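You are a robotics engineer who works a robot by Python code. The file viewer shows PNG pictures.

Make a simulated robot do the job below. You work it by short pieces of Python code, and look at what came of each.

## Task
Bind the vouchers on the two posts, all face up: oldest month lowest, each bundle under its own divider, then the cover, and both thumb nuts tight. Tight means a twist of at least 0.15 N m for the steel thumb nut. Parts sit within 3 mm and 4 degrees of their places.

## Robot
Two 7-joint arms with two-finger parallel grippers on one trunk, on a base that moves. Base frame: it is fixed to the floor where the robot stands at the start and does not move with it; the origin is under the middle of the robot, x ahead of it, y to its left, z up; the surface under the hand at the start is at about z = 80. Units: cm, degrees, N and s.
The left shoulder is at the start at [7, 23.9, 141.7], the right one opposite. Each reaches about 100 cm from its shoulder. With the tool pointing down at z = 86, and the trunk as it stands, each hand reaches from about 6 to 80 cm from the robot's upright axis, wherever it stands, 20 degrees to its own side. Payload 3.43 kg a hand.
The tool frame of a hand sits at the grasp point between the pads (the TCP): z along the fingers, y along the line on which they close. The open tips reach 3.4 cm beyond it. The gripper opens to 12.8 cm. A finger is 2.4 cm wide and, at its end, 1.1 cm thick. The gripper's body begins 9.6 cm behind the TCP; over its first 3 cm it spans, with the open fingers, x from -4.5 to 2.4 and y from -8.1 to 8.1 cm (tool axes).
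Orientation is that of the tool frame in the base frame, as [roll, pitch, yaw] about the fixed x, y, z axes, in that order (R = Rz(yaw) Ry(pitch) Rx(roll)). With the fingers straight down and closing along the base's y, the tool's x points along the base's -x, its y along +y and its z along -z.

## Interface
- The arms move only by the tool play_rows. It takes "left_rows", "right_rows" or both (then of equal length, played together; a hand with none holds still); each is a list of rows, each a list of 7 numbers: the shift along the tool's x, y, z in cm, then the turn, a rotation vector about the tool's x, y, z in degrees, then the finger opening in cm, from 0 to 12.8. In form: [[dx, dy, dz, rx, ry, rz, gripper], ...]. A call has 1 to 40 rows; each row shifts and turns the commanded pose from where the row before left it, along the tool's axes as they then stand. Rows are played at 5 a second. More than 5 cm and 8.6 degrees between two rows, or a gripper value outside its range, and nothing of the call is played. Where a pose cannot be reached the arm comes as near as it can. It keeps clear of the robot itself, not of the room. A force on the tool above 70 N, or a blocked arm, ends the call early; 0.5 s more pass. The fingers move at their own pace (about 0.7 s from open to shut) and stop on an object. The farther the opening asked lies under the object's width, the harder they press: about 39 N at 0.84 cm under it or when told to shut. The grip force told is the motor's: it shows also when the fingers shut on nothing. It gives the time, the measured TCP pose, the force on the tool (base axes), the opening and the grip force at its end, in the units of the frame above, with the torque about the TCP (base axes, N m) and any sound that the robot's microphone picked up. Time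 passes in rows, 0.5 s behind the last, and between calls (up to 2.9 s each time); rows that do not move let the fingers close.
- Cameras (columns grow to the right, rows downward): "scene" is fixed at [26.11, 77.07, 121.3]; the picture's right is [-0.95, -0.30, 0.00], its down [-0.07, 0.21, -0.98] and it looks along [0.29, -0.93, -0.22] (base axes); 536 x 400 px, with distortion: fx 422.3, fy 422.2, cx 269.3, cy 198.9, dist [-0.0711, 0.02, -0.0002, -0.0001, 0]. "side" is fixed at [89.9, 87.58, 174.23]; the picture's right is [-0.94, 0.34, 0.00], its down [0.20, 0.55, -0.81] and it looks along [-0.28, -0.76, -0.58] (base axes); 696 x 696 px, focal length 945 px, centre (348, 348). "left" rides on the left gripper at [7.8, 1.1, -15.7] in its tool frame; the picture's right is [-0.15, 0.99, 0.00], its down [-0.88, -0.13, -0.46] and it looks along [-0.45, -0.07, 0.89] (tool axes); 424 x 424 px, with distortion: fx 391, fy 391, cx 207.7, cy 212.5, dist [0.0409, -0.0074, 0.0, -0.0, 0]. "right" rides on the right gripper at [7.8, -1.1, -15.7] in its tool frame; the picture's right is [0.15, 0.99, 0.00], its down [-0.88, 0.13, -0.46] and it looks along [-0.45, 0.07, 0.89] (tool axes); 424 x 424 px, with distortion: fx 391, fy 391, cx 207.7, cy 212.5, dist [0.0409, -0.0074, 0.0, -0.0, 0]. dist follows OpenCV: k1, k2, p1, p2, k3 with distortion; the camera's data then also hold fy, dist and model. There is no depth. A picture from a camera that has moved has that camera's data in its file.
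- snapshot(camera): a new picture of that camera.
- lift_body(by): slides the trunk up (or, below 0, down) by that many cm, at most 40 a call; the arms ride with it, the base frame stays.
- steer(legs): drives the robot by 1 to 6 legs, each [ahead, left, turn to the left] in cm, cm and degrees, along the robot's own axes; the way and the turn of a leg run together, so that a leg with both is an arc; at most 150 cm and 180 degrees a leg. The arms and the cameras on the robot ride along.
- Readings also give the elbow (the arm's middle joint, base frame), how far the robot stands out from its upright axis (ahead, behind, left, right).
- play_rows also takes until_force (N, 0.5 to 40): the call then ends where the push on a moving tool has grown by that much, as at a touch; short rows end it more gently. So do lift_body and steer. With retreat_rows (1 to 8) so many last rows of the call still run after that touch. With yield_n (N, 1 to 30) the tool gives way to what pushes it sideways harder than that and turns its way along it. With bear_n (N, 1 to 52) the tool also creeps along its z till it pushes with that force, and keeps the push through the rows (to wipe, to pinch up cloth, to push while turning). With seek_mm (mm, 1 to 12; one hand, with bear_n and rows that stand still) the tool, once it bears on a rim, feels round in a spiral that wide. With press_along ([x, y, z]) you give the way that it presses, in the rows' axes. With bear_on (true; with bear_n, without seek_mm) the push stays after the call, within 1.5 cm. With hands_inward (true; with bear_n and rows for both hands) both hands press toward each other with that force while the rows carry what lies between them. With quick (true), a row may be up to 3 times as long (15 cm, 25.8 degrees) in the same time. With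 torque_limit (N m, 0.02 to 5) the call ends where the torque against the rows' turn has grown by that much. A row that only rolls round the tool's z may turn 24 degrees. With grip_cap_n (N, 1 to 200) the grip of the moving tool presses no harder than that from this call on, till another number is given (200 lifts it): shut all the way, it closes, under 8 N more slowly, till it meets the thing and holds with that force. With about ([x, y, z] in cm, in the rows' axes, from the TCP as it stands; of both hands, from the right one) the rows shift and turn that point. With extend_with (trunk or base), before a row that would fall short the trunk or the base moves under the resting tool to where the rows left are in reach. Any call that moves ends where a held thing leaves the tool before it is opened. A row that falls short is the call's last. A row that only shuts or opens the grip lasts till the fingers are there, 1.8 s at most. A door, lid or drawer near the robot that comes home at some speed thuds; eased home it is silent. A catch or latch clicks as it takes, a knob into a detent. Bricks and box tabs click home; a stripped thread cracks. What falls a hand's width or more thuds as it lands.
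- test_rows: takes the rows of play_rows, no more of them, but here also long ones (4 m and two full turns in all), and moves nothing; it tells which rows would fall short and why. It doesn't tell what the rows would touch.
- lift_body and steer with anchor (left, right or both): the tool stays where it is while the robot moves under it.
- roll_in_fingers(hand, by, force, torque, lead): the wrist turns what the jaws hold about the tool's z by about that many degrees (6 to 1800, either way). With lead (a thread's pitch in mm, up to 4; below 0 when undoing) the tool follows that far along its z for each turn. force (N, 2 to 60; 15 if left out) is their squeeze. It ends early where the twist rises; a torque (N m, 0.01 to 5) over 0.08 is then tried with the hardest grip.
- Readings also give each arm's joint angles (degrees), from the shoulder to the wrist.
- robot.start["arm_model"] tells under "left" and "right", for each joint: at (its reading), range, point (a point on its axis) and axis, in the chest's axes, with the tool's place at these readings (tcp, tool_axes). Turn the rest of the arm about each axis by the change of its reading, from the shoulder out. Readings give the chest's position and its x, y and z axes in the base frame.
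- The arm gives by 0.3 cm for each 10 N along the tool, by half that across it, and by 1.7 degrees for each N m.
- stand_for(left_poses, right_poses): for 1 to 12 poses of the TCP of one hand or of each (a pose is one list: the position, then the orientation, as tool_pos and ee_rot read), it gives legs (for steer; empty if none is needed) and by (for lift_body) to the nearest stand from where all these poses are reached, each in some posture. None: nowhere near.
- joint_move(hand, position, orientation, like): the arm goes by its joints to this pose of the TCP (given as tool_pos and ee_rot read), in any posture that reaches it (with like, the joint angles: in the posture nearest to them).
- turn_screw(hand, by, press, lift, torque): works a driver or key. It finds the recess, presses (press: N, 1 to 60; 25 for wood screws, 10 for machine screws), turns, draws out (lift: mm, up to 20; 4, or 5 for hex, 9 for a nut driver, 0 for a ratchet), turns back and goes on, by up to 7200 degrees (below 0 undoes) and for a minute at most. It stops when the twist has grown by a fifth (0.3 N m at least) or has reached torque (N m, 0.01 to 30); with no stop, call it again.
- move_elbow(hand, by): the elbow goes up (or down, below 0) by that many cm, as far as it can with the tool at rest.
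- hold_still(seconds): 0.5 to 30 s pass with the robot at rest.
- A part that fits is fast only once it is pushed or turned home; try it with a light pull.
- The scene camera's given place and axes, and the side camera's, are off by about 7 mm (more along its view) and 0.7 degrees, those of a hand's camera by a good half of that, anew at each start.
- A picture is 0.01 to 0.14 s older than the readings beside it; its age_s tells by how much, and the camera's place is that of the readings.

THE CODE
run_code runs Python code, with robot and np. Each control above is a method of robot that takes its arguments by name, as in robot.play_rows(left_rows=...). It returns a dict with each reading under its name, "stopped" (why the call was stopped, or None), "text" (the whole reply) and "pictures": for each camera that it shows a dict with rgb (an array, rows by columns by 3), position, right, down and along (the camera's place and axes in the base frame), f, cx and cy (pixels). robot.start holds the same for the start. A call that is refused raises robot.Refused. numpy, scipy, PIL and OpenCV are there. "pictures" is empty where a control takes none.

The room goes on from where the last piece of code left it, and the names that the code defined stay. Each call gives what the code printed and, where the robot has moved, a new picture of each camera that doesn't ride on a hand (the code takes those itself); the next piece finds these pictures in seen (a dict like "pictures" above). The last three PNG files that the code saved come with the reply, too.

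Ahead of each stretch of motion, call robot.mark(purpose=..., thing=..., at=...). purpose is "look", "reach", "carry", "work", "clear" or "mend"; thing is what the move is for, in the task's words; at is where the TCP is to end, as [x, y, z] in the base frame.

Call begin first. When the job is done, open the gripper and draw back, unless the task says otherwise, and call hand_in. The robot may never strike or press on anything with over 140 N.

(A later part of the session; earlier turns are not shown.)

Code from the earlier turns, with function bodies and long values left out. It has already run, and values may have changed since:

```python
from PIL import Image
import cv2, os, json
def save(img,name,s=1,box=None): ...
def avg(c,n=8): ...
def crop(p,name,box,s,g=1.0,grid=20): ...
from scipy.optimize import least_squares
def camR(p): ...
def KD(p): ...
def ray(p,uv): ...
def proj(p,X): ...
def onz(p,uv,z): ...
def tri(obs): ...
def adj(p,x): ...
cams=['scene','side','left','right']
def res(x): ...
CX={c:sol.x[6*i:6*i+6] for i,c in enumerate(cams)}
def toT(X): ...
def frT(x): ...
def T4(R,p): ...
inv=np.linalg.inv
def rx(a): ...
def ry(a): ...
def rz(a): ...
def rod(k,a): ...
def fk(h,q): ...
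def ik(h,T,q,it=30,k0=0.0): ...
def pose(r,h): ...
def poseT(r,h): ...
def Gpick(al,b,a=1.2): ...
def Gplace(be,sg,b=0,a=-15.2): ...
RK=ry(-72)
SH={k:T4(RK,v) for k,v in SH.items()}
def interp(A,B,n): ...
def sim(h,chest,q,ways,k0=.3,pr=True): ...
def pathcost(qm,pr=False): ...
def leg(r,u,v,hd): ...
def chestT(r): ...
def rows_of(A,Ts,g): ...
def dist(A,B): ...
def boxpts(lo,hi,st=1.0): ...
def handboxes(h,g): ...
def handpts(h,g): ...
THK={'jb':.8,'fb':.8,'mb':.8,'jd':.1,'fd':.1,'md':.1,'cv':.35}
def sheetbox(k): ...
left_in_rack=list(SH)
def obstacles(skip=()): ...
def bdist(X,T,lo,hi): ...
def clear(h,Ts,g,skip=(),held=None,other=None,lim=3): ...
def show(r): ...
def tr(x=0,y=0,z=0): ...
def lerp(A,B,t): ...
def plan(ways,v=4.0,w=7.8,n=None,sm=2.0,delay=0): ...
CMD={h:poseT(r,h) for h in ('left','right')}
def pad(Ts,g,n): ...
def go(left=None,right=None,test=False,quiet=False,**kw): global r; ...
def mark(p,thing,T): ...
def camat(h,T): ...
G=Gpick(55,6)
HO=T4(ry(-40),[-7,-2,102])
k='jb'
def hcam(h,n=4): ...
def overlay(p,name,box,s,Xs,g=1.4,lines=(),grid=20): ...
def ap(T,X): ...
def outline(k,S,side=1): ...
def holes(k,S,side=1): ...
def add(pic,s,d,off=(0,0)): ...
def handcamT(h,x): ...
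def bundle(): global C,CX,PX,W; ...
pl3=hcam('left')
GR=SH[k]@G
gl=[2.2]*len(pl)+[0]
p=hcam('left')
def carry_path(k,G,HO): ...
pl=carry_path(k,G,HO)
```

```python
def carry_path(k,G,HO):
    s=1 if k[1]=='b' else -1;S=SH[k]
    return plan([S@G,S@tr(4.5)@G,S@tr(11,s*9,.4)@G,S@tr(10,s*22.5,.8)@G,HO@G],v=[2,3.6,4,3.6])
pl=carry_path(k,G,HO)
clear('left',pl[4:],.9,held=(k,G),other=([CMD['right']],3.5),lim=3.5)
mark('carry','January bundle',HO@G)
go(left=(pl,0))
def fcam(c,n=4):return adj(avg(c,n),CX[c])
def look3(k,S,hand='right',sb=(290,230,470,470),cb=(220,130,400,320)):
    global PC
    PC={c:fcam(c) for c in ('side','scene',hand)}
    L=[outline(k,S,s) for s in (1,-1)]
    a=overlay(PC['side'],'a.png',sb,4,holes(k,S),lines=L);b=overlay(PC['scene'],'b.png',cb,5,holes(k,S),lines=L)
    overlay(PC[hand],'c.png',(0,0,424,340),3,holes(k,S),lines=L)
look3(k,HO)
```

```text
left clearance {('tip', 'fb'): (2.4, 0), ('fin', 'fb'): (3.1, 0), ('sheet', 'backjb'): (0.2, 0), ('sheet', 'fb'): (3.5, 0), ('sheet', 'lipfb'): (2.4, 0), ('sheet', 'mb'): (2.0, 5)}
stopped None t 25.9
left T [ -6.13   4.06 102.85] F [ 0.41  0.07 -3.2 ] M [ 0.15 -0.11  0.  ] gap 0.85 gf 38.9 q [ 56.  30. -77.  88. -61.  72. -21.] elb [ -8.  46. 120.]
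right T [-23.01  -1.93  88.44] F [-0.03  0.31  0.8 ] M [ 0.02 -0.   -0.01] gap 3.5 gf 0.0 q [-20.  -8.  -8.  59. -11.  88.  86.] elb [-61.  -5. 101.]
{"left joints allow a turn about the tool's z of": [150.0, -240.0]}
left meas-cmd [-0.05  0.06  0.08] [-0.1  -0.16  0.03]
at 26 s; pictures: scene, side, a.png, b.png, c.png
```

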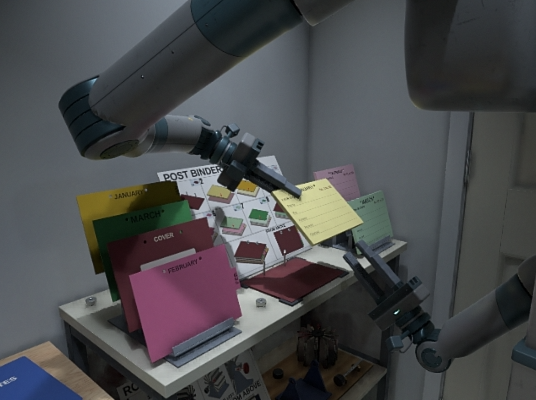

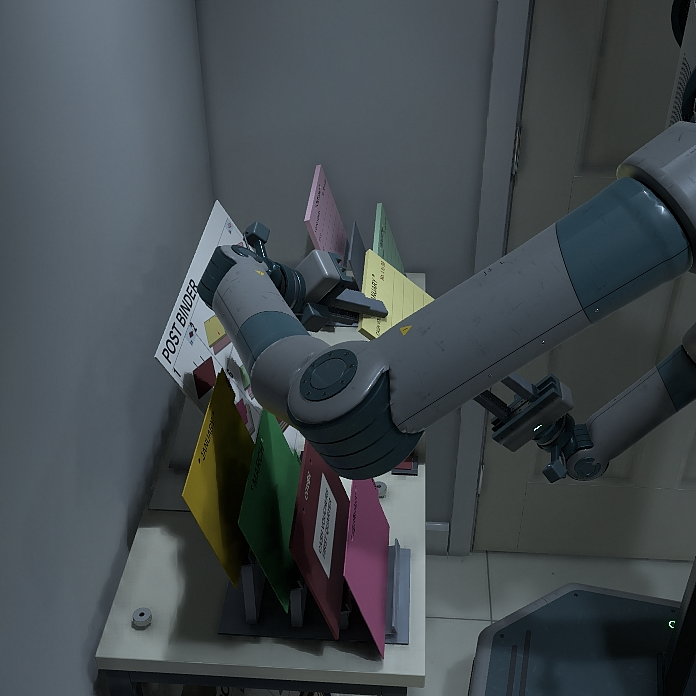

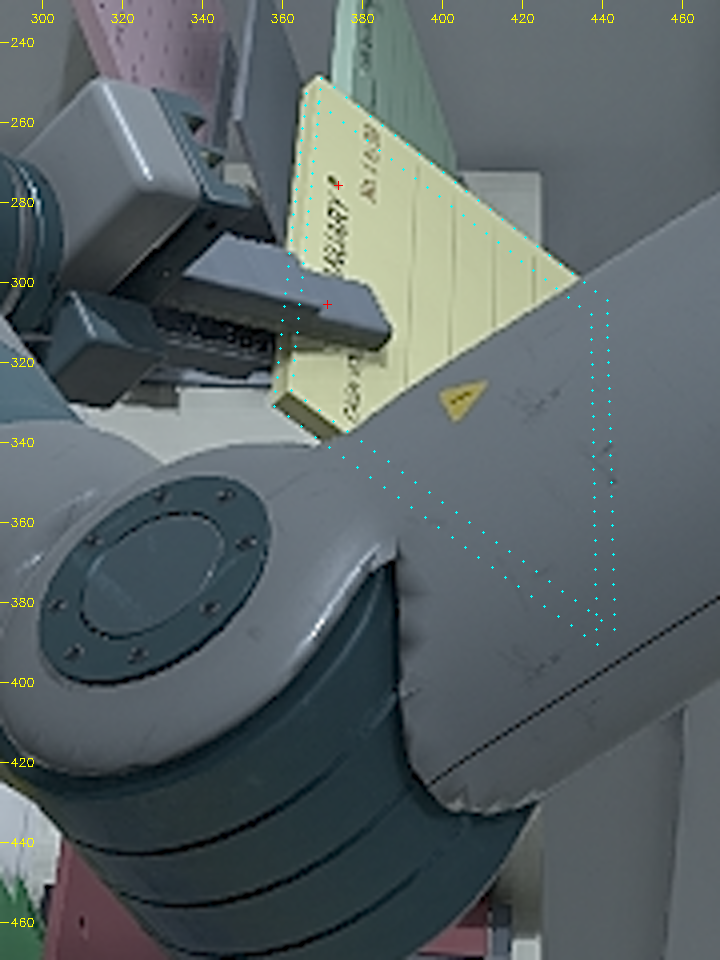

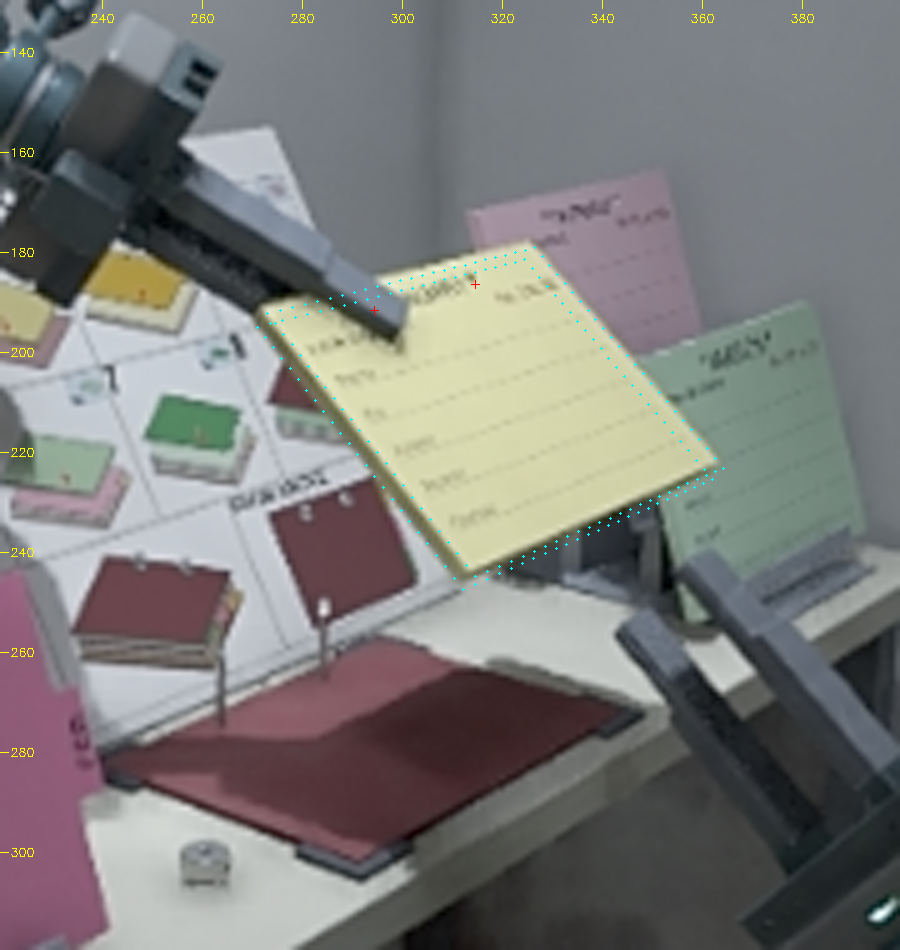

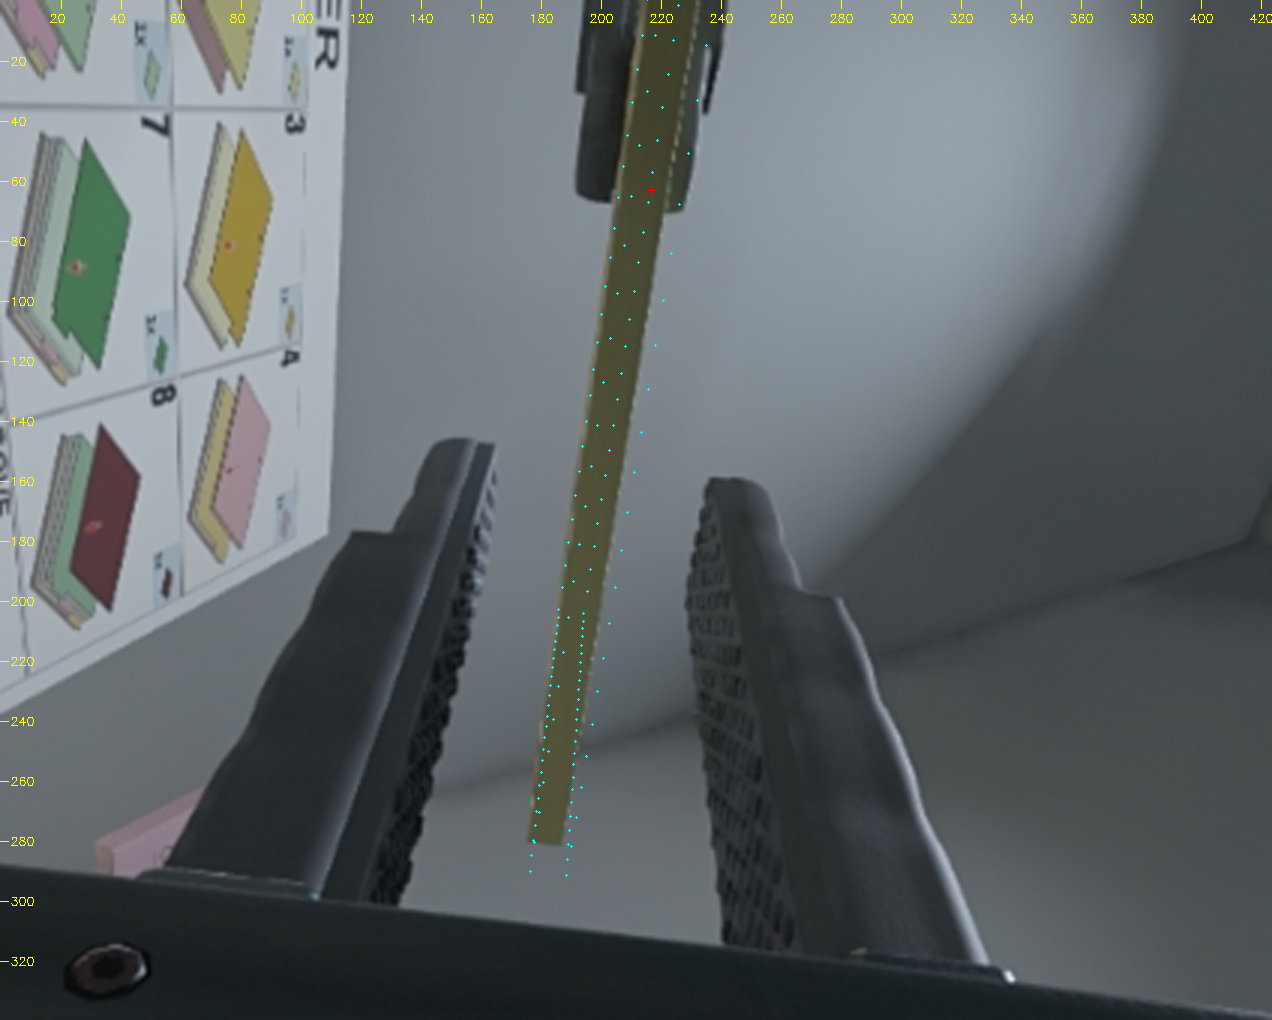

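```python
G2=Gplace(0,1,a=-15.0)
HS=HO@tr(.4,0,-.1)
mark('reach','January bundle',HS@G2)
pr_=plan([CMD['right'],HS@G2],v=2.2)
go(right=(pr_+[pr_[-1]],list(np.linspace(3.5,2.4,len(pr_)))+[0]))
```

```text
stopped None t 27.7
left T [ -5.91   4.04 102.95] F [ 0.91 -0.58 -4.1 ] M [ 0.14 -0.36  0.07] gap 0.85 gf 39.5 q [ 56.  31. -77.  88. -61.  71. -21.] elb [ -8.  47. 121.]
right T [-18.36  -1.94  92.47] F [ 0.25 -0.33  1.8 ] M [ 0.07 -0.12  0.01] gap 0.83 gf 38.6 q [-19.  -7. -12.  69.  -8.  79.  84.] elb [-61.  -6. 101.]
{"right joints allow a turn about the tool's z of": [120.0, 0.0]}
right meas-cmd [-0.24  0.06 -0.07] [ 0.1 -0.2 -0. ]
at 28 s; pictures: scene, side
```

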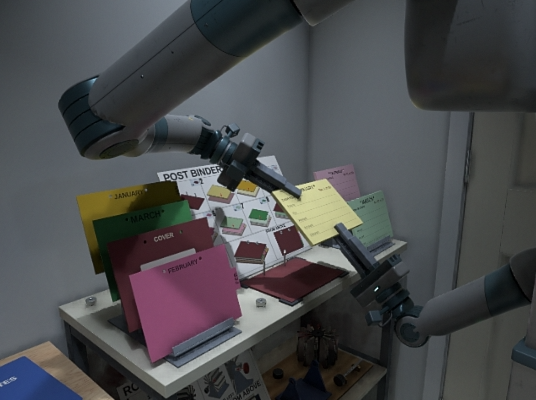

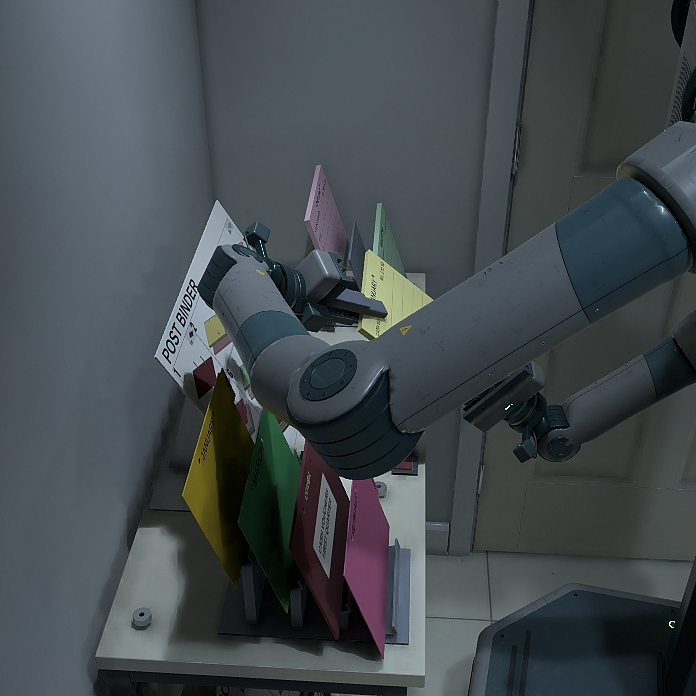

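```python
POST=np.array([.13,.33,85.02])
def hover(k,back=2.2,up=.6):return T4(np.eye(3),[POST[0]-back,POST[1],POST[2]+up+THK[k]/2])
LOOK=T4((SH['jb']@G)[:3,:3],[-4.5,2,94.0])
def part_paths(k):
    A=CMD['left'];B=A@tr(z=-6)
    pl=plan([A,B,lerp(B,LOOK,.4)@tr(z=-2),LOOK],v=[2.6,2.6,2.6])
    pr_=plan([CMD['right'],hover(k)@G2],v=3,w=6,delay=3)
    return pl,pr_
pl,pr_=part_paths(k);n=max(len(pl),len(pr_));pl=pad(pl,0,n)[0];pr_=pad(pr_,0,n)[0]
print(n);clear('left',pl,2.2,lim=4);clear('right',pr_[3:],.9,held=(k,G2),other=(pl[3:],2.2),lim=4)
go(left=(pl,2.2),right=(pr_,0),test=True)
```

```text
12
left clearance {('body', 'jd'): (2.4, 3)}
right clearance {('sheet', 'otip0'): (0.1, 1), ('sheet', 'otip1'): (-0.5, 4), ('sheet', 'ofin0'): (1.7, 2), ('sheet', 'ofin1'): (0.6, 4), ('sheet', 'posts'): (0.8, 8)}
12 rows: every row is in reach
at 28 s; pictures: scene, side
```

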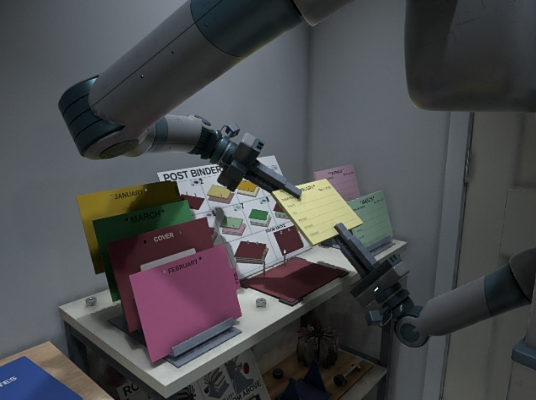

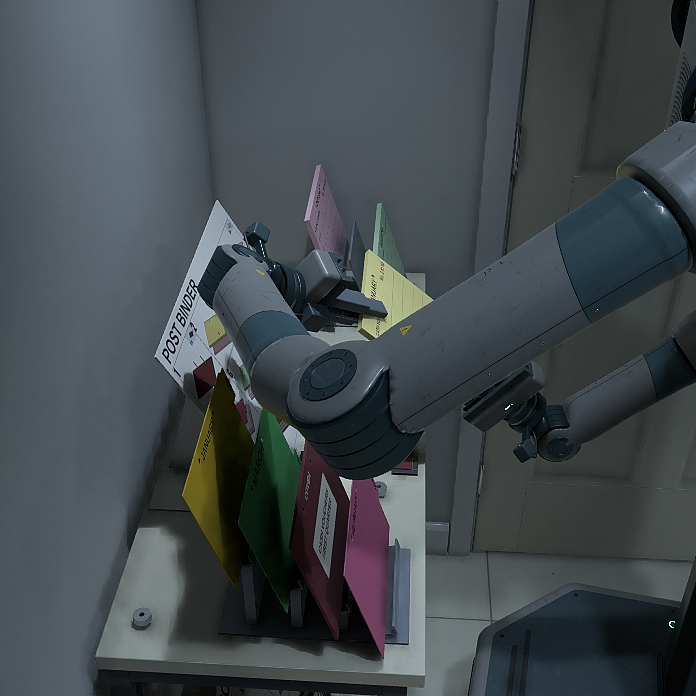

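```python
def part_paths(k,back=2.2):
    pr_=plan([CMD['right'],CMD['right']@tr(z=-5.0),hover(k,back,.9)@G2],v=[2.0,3],w=6.5,delay=1)
    pl=plan([CMD['left'],LOOK],v=2.6,w=6,delay=7)
    n=max(len(pl),len(pr_));return pad(pl,0,n)[0],pad(pr_,0,n)[0]
pl,pr_=part_paths(k)
print(len(pl));clear('left',pl,2.6,lim=4)
for i in range(1,len(pl),1):print(i,end=' ');clear('right',[pr_[i]],.9,held=(k,G2),other=([pl[i]],2.6),lim=2)
go(left=(pl,2.6),right=(pr_,0),test=True)
```

```text
15
left clearance {('body', 'jd'): (3.8, 6)}
1 right clearance {('sheet', 'otip0'): (1.0, 0), ('sheet', 'otip1'): (0.7, 0), ('sheet', 'ofin0'): (1.0, 0), ('sheet', 'ofin1'): (0.7, 0)}
2 right clearance {('sheet', 'otip0'): (1.0, 0), ('sheet', 'otip1'): (0.7, 0), ('sheet', 'ofin0'): (1.4, 0), ('sheet', 'ofin1'): (1.2, 0)}
3 right clearance {('sheet', 'otip0'): (1.1, 0), ('sheet', 'otip1'): (0.6, 0)}
4 right clearance {('sheet', 'otip1'): (0.9, 0)}
5 right clearance {('sheet', 'otip1'): (1.2, 0)}
6 right clearance {}
7 right clearance {}
8 right clearance {}
9 right clearance {}
10 right clearance {('sheet', 'posts'): (1.7, 0)}
11 right clearance {('sheet', 'posts'): (1.1, 0)}
12 right clearance {('sheet', 'posts'): (1.1, 0)}
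13 right clearance {('sheet', 'posts'): (1.1, 0)}
14 right clearance {('sheet', 'posts'): (1.1, 0)}
15 rows: every row is in reach
at 28 s; pictures: scene, side
```

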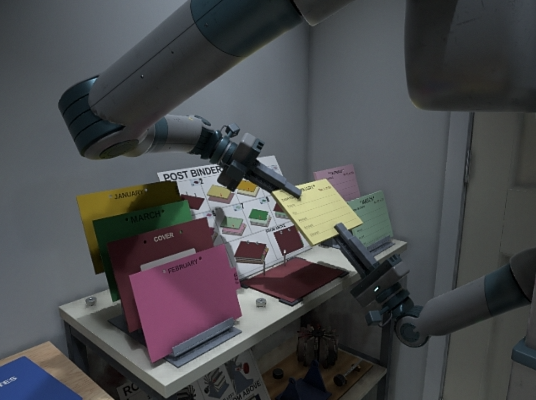

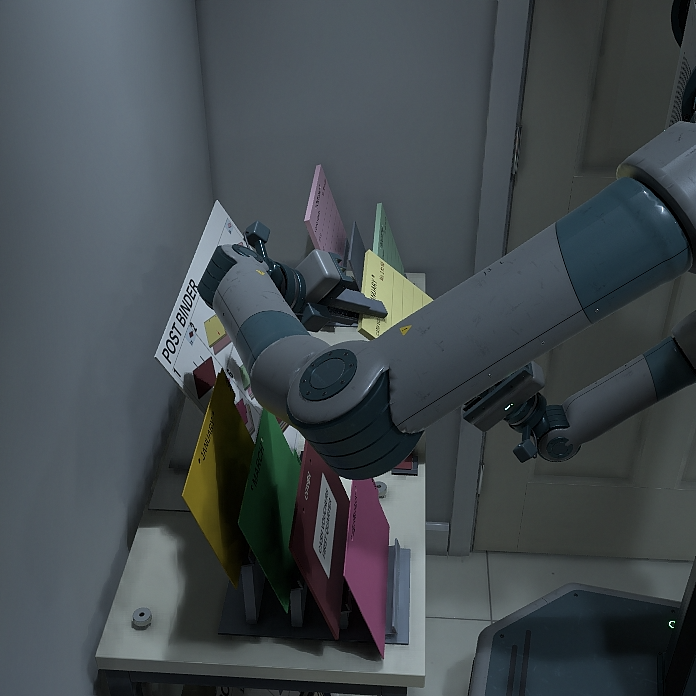

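```python
def part_paths(k,back=2.2,gnext=1.6,Gh=None):
    pr_=plan([CMD['right'],CMD['right']@tr(z=-6.0),hover(k,back,.9)@(G2 if Gh is None else Gh)],v=[2.2,3],w=6.5,delay=1)
    pl=plan([CMD['left'],LOOK],v=2.6,w=6,delay=7)
    n=max(len(pl),len(pr_));return pad(pl,0,n)[0],[3.0]*8+[gnext]*(n-8),pad(pr_,0,n)[0]
pl,gl,pr_=part_paths(k)
mark('carry','January bundle',pr_[-1])
go(left=(pl,gl),right=(pr_,0))
POSTS=lambda:np.array([POST+[0,4,0],POST-[0,4,0]])
def lookhp(k,S,box=(40,90,220,320),s=5):
    global PC
    PC={c:fcam(c) for c in cams}
    L=[outline(k,S,s_) for s_ in (1,-1)];X=np.vstack([holes(k,S),POSTS()])
    overlay(PC['left'],'a.png',box,s,X,lines=L[:1],grid=10)
    overlay(PC['right'],'b.png',(100,0,300,340),3.5,X,lines=L)
lookhp(k,CMD['right']@inv(G2))
```

```text
stopped None t 32.1
left T [-4.6   1.96 94.12] F [-0.36 -0.92 -0.1 ] M [ 0.02  0.03 -0.01] gap 1.62 gf 0.0 q [ 54.  31. -84.  97. -94.  52. -19.] elb [ -9.  47. 119.]
right T [-17.04   0.52  86.35] F [-0.82  0.62  0.1 ] M [-0.    0.17 -0.02] gap 0.83 gf 38.9 q [-31.  -5. -19.  93.  10.  27.  68.] elb [-69.  -6. 104.]
{"left joints allow a turn about the tool's z of": [150.0, -190.0], "right joints allow a turn about the tool's z of": [140.0, 0.0]}
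left meas-cmd [-0.1  -0.04  0.12] [ 0.01  0.23 -0.25]
right meas-cmd [ 0.03  0.19 -0.02] [ 0.1  0.6 -0.3]
at 32 s; pictures: scene, side, a.png, b.png
```

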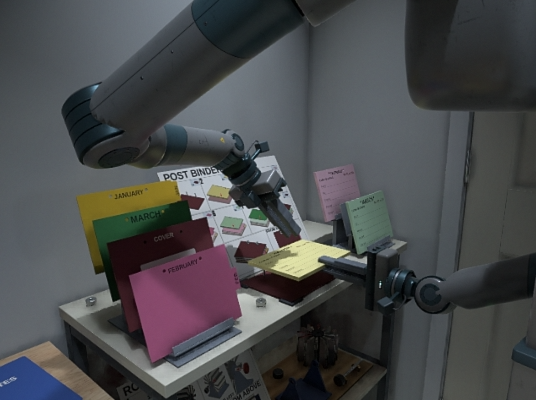

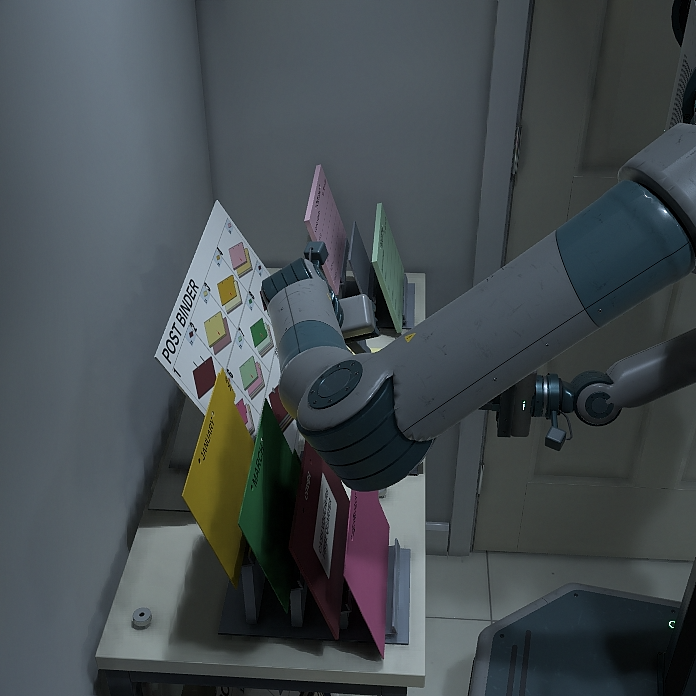

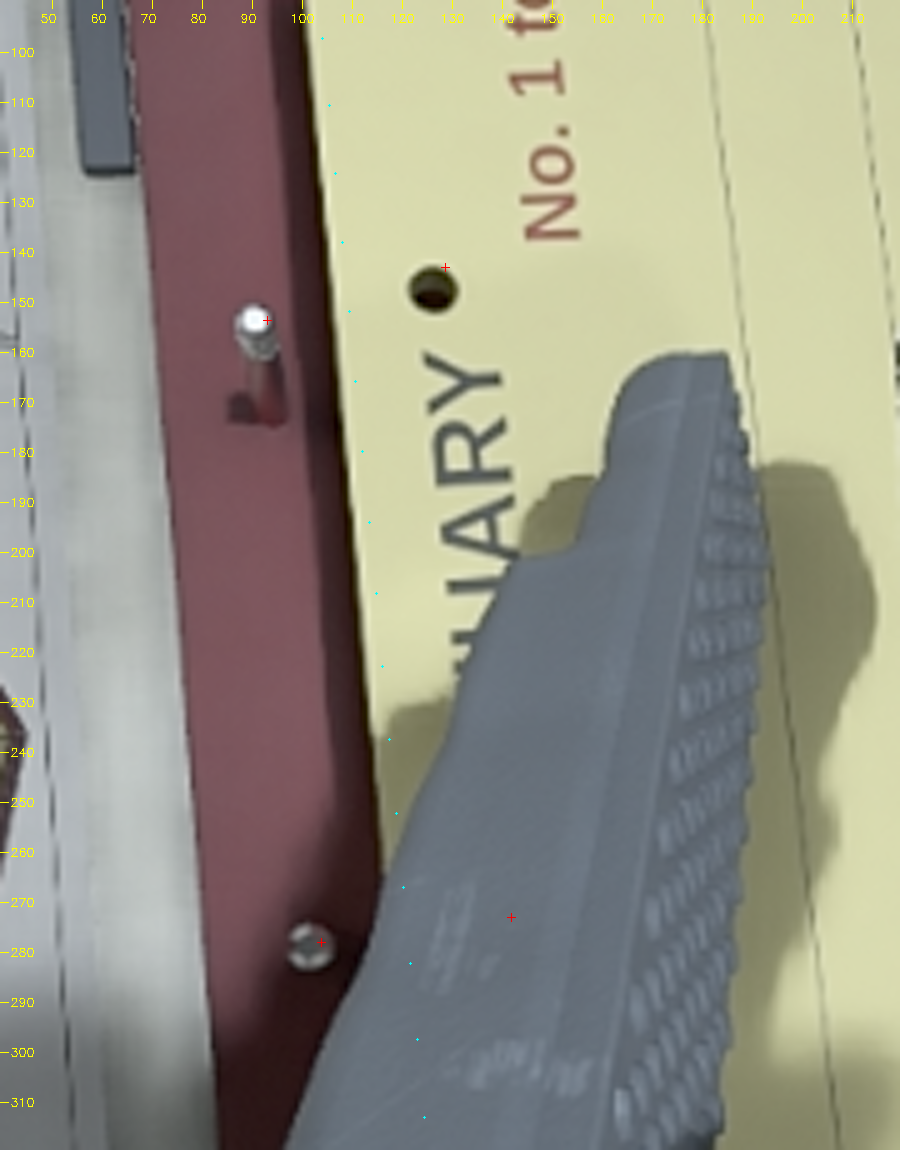

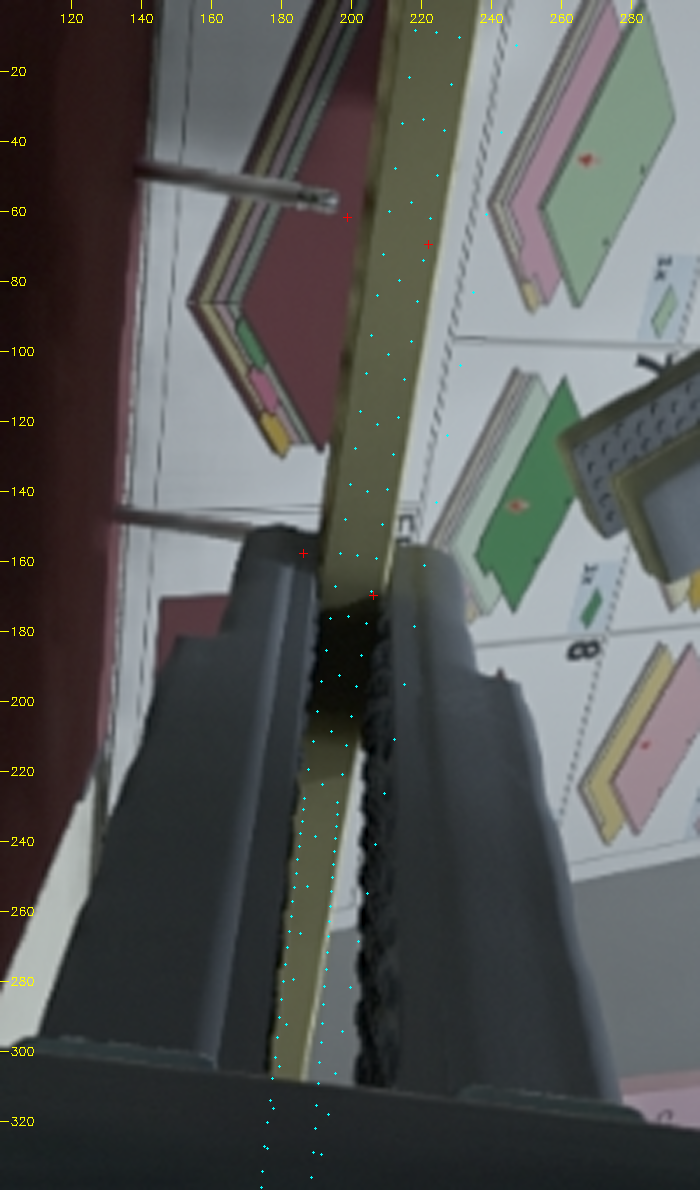

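```python
from scipy import ndimage as ndi
def onzT(p,uv,z):return toT(onz(p,uv,z))
def samp(img,xy):return np.stack([ndi.map_coordinates(img[...,c],[xy[...,1],xy[...,0]],order=1,mode='nearest') for c in range(3)],-1)
def edgefit(p,A,B,w=6,n=25):
    """sub-pixel edge points near the projection of the segment A-B (table frame)"""
    q=proj(p,frT(np.linspace(A,B,n)));t=q[-1]-q[0];t/=np.linalg.norm(t);nn=np.array([-t[1],t[0]]);s=np.arange(-w,w+.01,.25);out=[]
    for c in q:
        if not(3<c[0]<420 and 3<c[1]<420):continue
        v=np.mean([samp(p['f32'],c+o*t+s[:,None]*nn) for o in(-1,0,1)],0);g=ndi.gaussian_filter1d(np.linalg.norm(np.gradient(v,axis=0),axis=1),2);i=g.argmax()
        m=slice(max(i-4,0),i+5);out.append(c+nn*(s[m]*g[m]).sum()/g[m].sum())
    return np.array(out)
def circfit(p,c,r0=5,w=2.5):
    c=np.array(c,float)
    for it in range(4):
        E=[]
        for a in np.linspace(0,2*np.pi,32,endpoint=False):
            d=np.array([np.cos(a),np.sin(a)]);s=np.arange(max(r0-w,1),r0+w,.2);v=samp(p['f32'],c+s[:,None]*d)
            g=ndi.gaussian_filter1d(np.linalg.norm(np.gradient(v,axis=0),axis=1),2.5);E.append(c+d*s[g.argmax()])
        E=np.array(E);x=least_squares(lambda x:np.linalg.norm(E-x[:2],axis=1)-x[2],[*c,r0],loss='soft_l1',f_scale=.3).x;c=x[:2];r0=x[2]
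    return c,r0
p=PC['left'];S=CMD['right']@inv(G2);zt=86.47
pR=onzT(p,(90.3,153.0),85.02);cl,rl=circfit(p,(101.7,278.7),4.3);pL=onzT(p,cl,84.6);print(cl,rl,pR,pL,np.linalg.norm((pL-pR)[:2]))
ch_,rh=circfit(p,(126.3,147.3));hR=onzT(p,ch_,zt);print(ch_,rh,hR)
E=edgefit(p,ap(S,[1.3,-10,.2]),ap(S,[1.3,2.5,.2]));X=np.array([onzT(p,e,zt) for e in E]);f=np.polyfit(X[:,1],X[:,0],1);print('edge',f,np.degrees(-f[0]),np.std(X[:,0]-np.polyval(f,X[:,1])))
E=edgefit(p,[1.75,-6.5,80.4],[1.75,6,80.4],w=4);X=np.array([onzT(p,e,80.4) for e in E]);fb=np.polyfit(X[:,1],X[:,0],1);print('board edge',fb,np.degrees(-fb[0]))
print('post yaw',np.degrees(-(pL-pR)[0]/8),'offset',pR-hR)
a=crop(p,'a.png',(80,135,140,180),14,1,10);b=crop(p,'a.png',(80,260,140,300),14,1.3,10);c=crop(PC['right'],'a.png',(160,35,220,75),14,1.3,10)
Image.fromarray(np.vstack([a,b,c])).save('a.png')
```

```text
[101.72 278.82] 4.358383498820098 [ 0.29 -3.72 85.02] [ 0.27  4.36 84.6 ] 8.087930191363196
[126.21 147.53] 4.781271934793578 [-1.92 -3.51 86.47]
edge [ 0.01 -0.69] -0.3223681874990536 0.010286636690513338
board edge [0.   1.88] -2.4982157090907298e-05
post yaw 0.11461031044343999 offset [ 2.21 -0.22 -1.45]
at 32 s; pictures: a.png
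```

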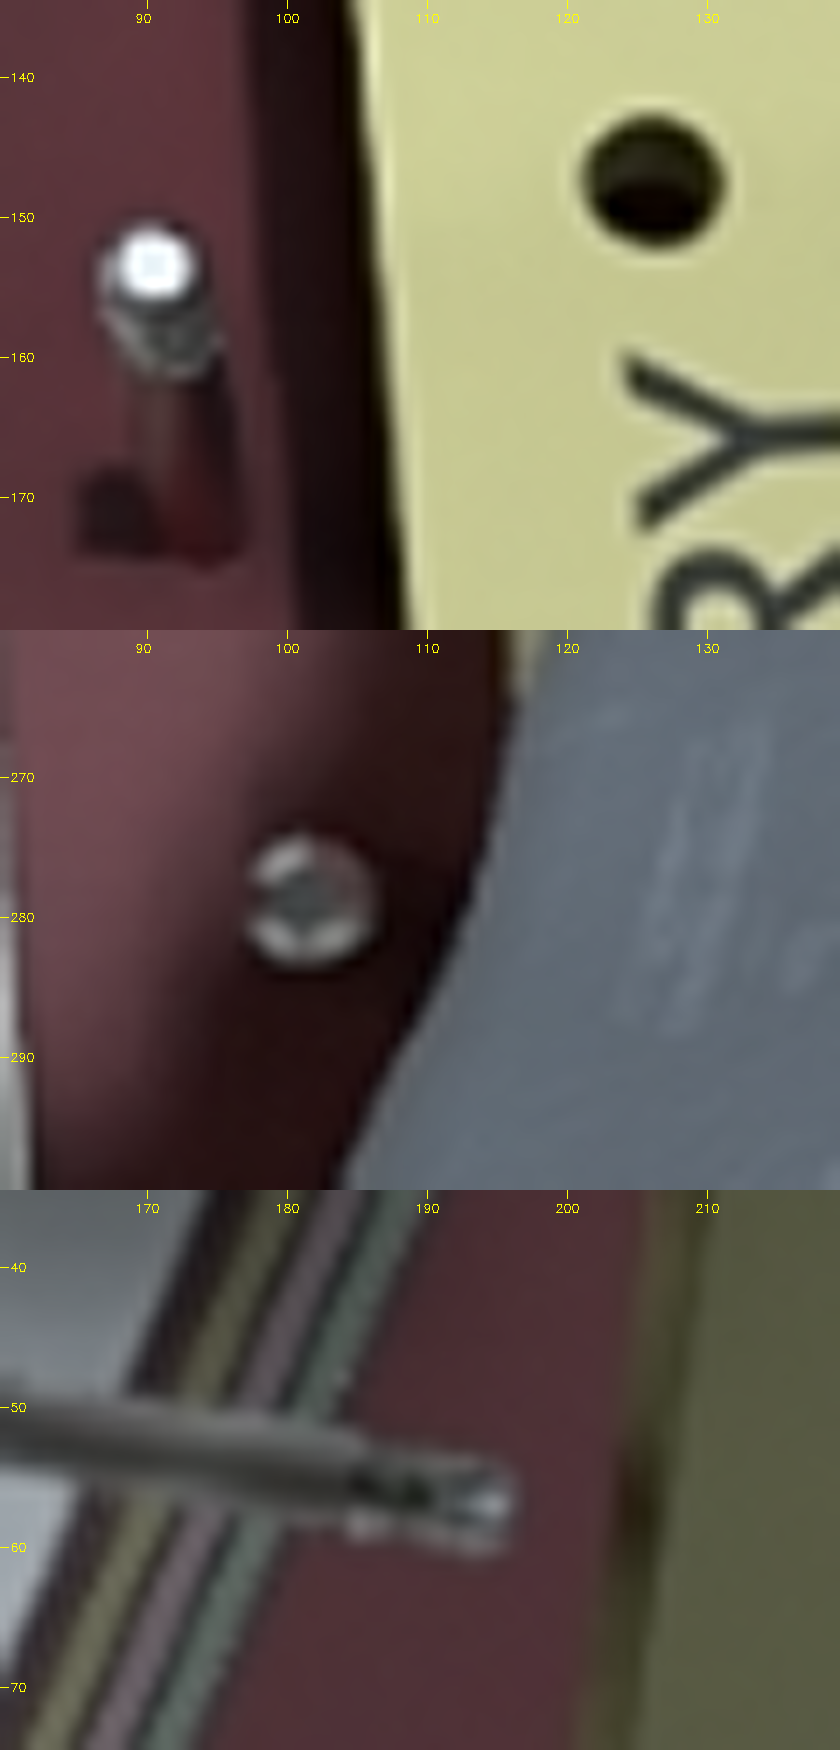

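```python
def shift(T,Gh,d,yaw=0,pitch=0,roll=0):
    S=T@inv(Gh);S2=T4(rz(yaw)@ry(pitch)@rx(roll)@S[:3,:3],S[:3,3]+d);return S2@Gh
pR=onzT(p,(90.5,153.3),85.02);pL=onzT(p,(101.3,278.8),85.02);pref=p
B=shift(CMD['right'],G2,[2.17,-.18,-.2],yaw=.35)
go(right=(plan([CMD['right'],B],v=1.5,sm=1),0))
lookhp(k,CMD['right']@inv(G2))
p=PC['left'];print(toT(p['position']),toT(pref['position']))
def regshift(p,pref,box):
    x0,y0,x1,y1=box;g=lambda q:q['f32'][y0:y1,x0:x1].mean(2).astype(np.float32)
    M=np.eye(2,3,dtype=np.float32);cc,M=cv2.findTransformECC(g(pref),g(p),M,cv2.MOTION_TRANSLATION,(3,100,1e-5));return M[:,2].astype(float),cc
sh,cc=regshift(p,pref,(0,40,62,300));print(sh,cc)
for P_ in (pL,pR):
    c0=proj(pref,frT([P_[0],P_[1],86.27]))[0]+sh;c,rr=circfit(p,c0);print(c0,c,rr,P_-onzT(pref,c-sh,86.27))
```

```text
stopped None t 33.0
left T [-4.57  1.95 94.12] F [-0.38  1.36  0.3 ] M [ 0.04 -0.01  0.03] gap 1.62 gf 0.1 q [ 54.  31. -84.  97. -94.  52. -19.] elb [ -9.  47. 119.]
right T [-14.85  -0.23  86.07] F [-0.3  -0.57 -0.5 ] M [-0.01  0.2   0.01] gap 0.83 gf 39.2 q [-28.  -4. -19.  91.  10.  26.  68.] elb [-67.  -6. 103.]
{"right joints allow a turn about the tool's z of": [140.0, -20.0]}
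right meas-cmd [ 0.05 -0.28 -0.1 ] [-0.    0.2  -0.15]
[ -0.41   4.43 110.5 ] [ -0.44   4.44 110.5 ]
[ 0.28 -0.08] 0.9910586991915266
[100.95 278.74] [100.93 275.92] 5.267369079968009 [ 0.01  0.16 -1.25]
[ 89.62 146.99] [ 88.92 144.52] 4.954659688444652 [-0.03  0.16 -1.25]
at 33 s; pictures: scene, side, a.png, b.png
```

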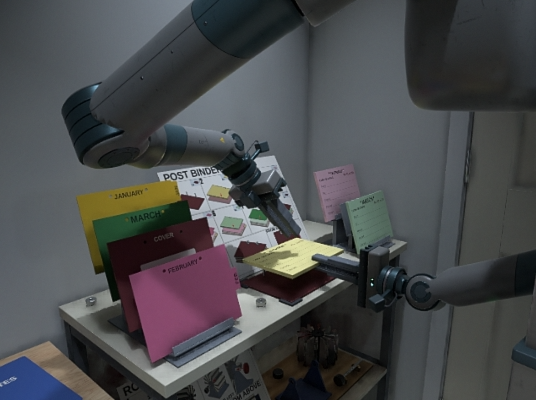

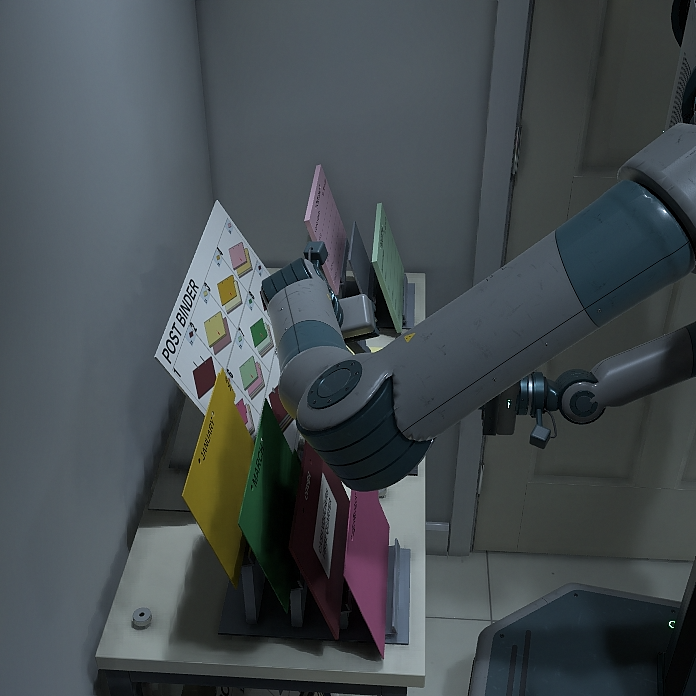

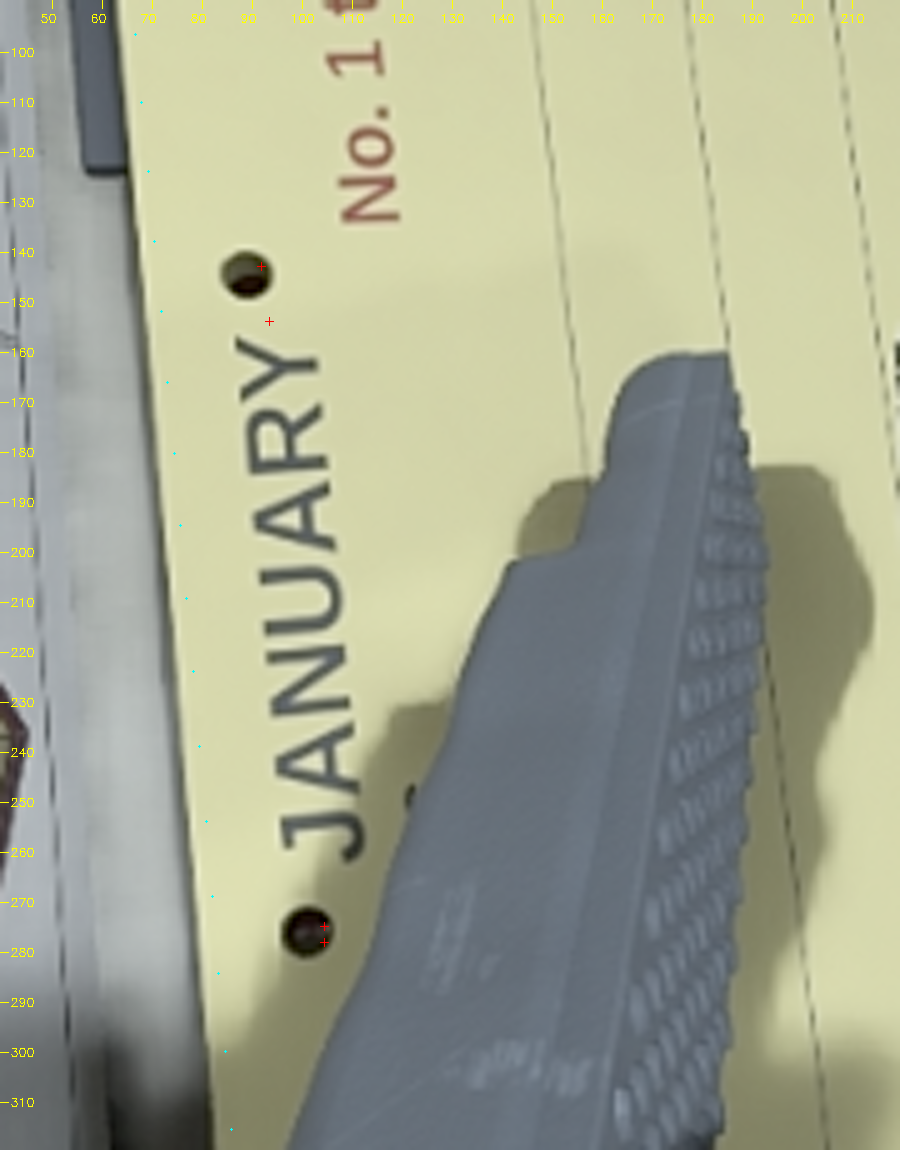

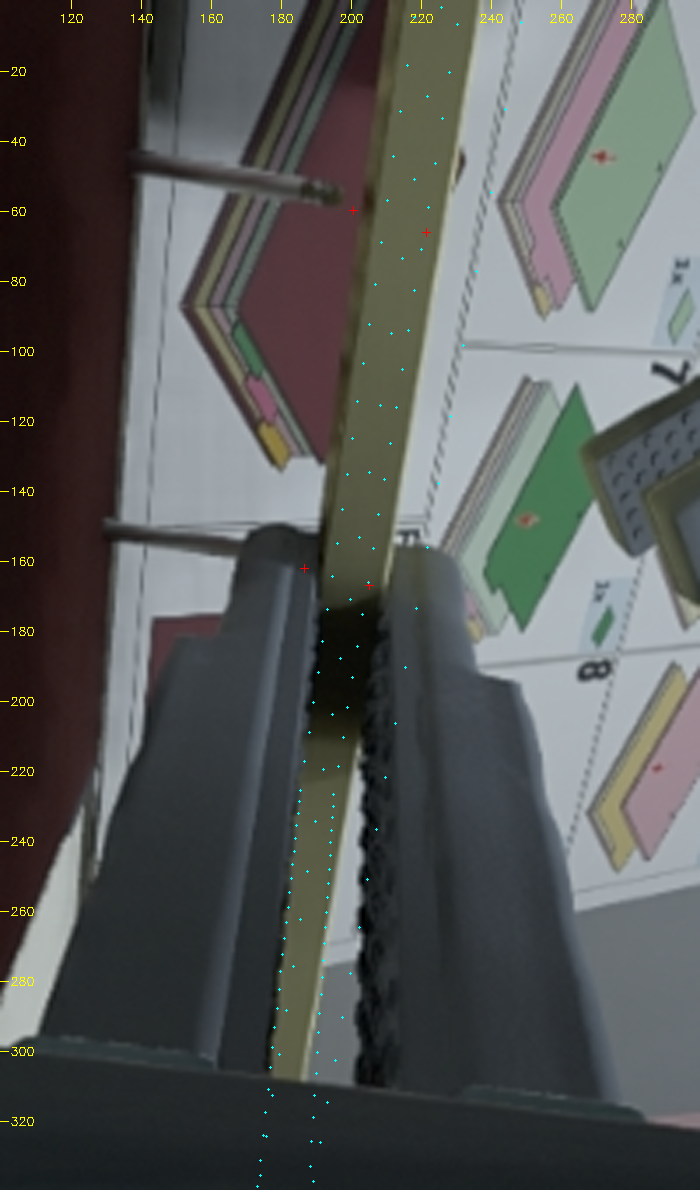

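```python
A=CMD['right']
Ts=[shift(A,G2,[-.01,.15,-.05]),shift(A,G2,[-.01,.15,-.2])]+[shift(A,G2,[-.01,.15,-z]) for z in (.45,.7,1.0,1.3,1.6)]
mark('carry','January bundle',shift(A,G2,[0,.15,-3.7]))
go(right=(Ts,0),until_force=3)
lookhp(k,CMD['right']@inv(G2))
```

```text
stopped None t 34.9
left T [-4.59  1.96 94.12] F [-0.54 -0.02  0.1 ] M [ 0.03 -0.01  0.  ] gap 1.62 gf 0.1 q [ 54.  31. -84.  97. -94.  52. -19.] elb [ -9.  47. 119.]
right T [-14.8    0.02  84.39] F [-0.2   0.46  0.6 ] M [-0.02  0.18  0.01] gap 0.83 gf 39.1 q [-27.  -4. -19.  88.  11.  28.  68.] elb [-67.  -6. 102.]
{"right joints allow a turn about the tool's z of": [140.0, -20.0]}
right meas-cmd [ 0.11 -0.19 -0.18] [-0.    0.2  -0.15]
at 35 s; pictures: scene, side, a.png, b.png
```

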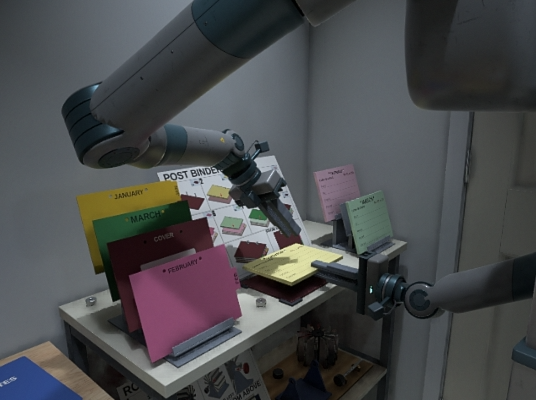

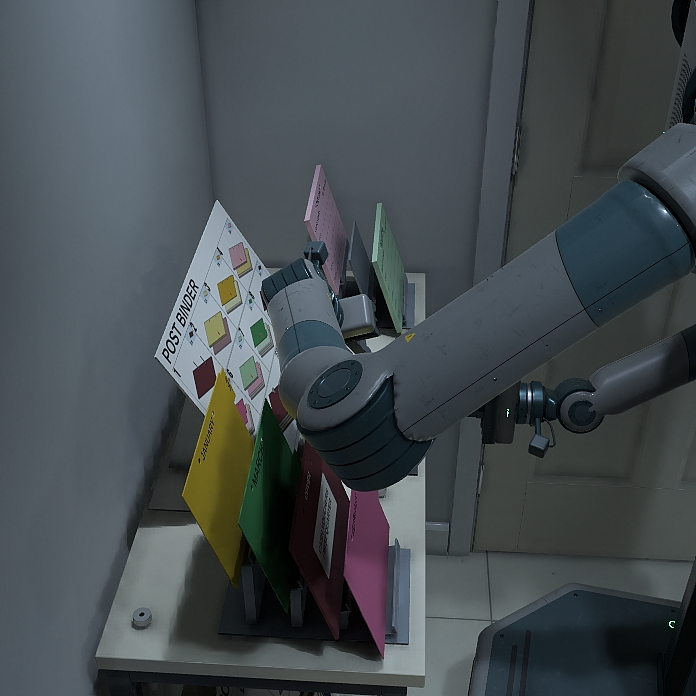

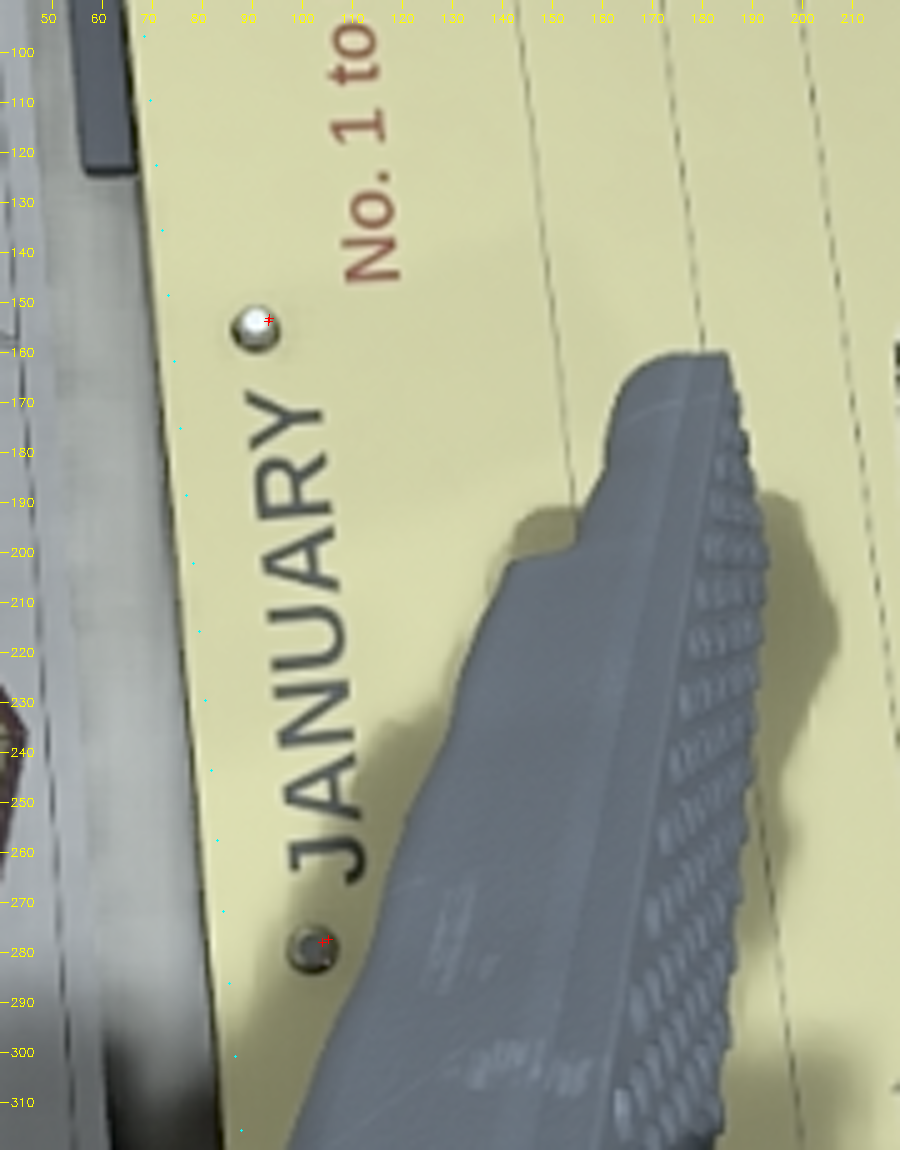

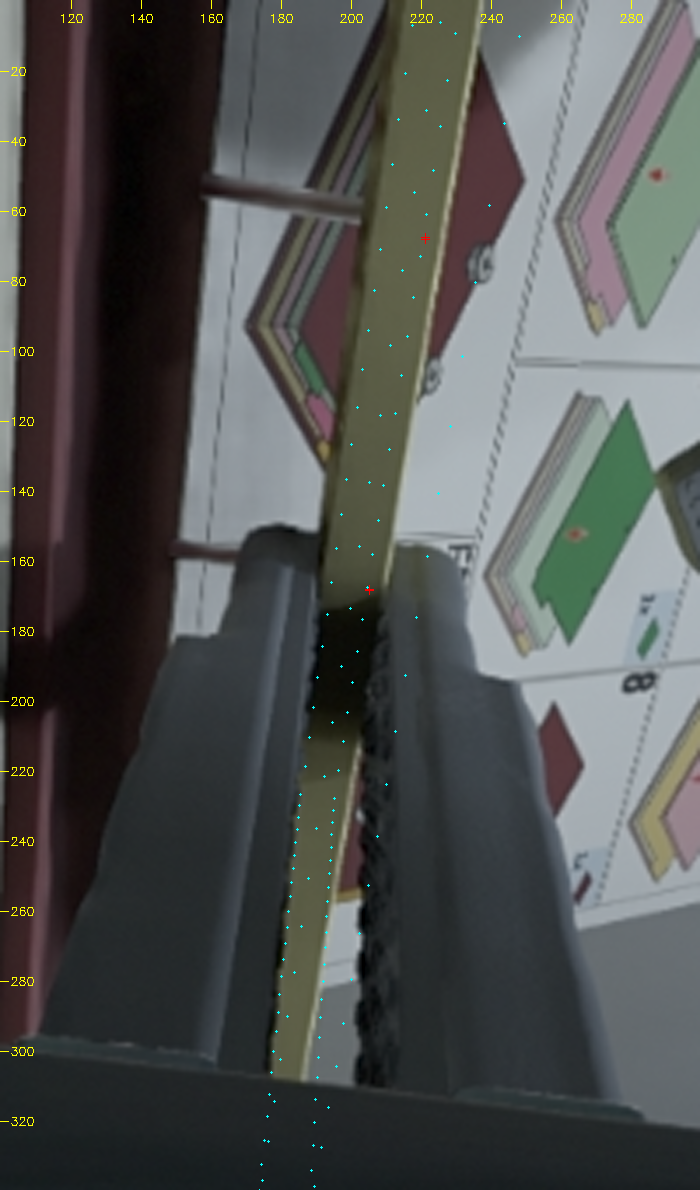

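```python
A=CMD['right']
Ts=[shift(A,G2,[0,0,-2.4*t],pitch=2*t) for t in (.15,.38,.62,.85,1)]
go(right=(Ts,0),until_force=5)
lookhp(k,CMD['right']@inv(G2));crop(PC['scene'],'c.png',(230,220,430,330),6,1.4);
```

```text
stopped None t 36.9
left T [-4.59  1.96 94.12] F [-0.21  0.23  0.6 ] M [ 0.01 -0.03  0.  ] gap 1.62 gf 0.0 q [ 54.  31. -84.  97. -94.  52. -19.] elb [ -9.  47. 119.]
right T [-14.85   0.1   82.65] F [-0.17  0.14  0.1 ] M [0.02 0.21 0.01] gap 0.83 gf 39.2 q [-26.  -5. -18.  85.  11.  28.  68.] elb [-66.  -7. 102.]
{"right joints allow a turn about the tool's z of": [140.0, -20.0]}
right meas-cmd [ 0.05 -0.11 -0.04] [-0.01  0.3  -0.25]
at 37 s; pictures: scene, side, a.png, b.png, c.png
```

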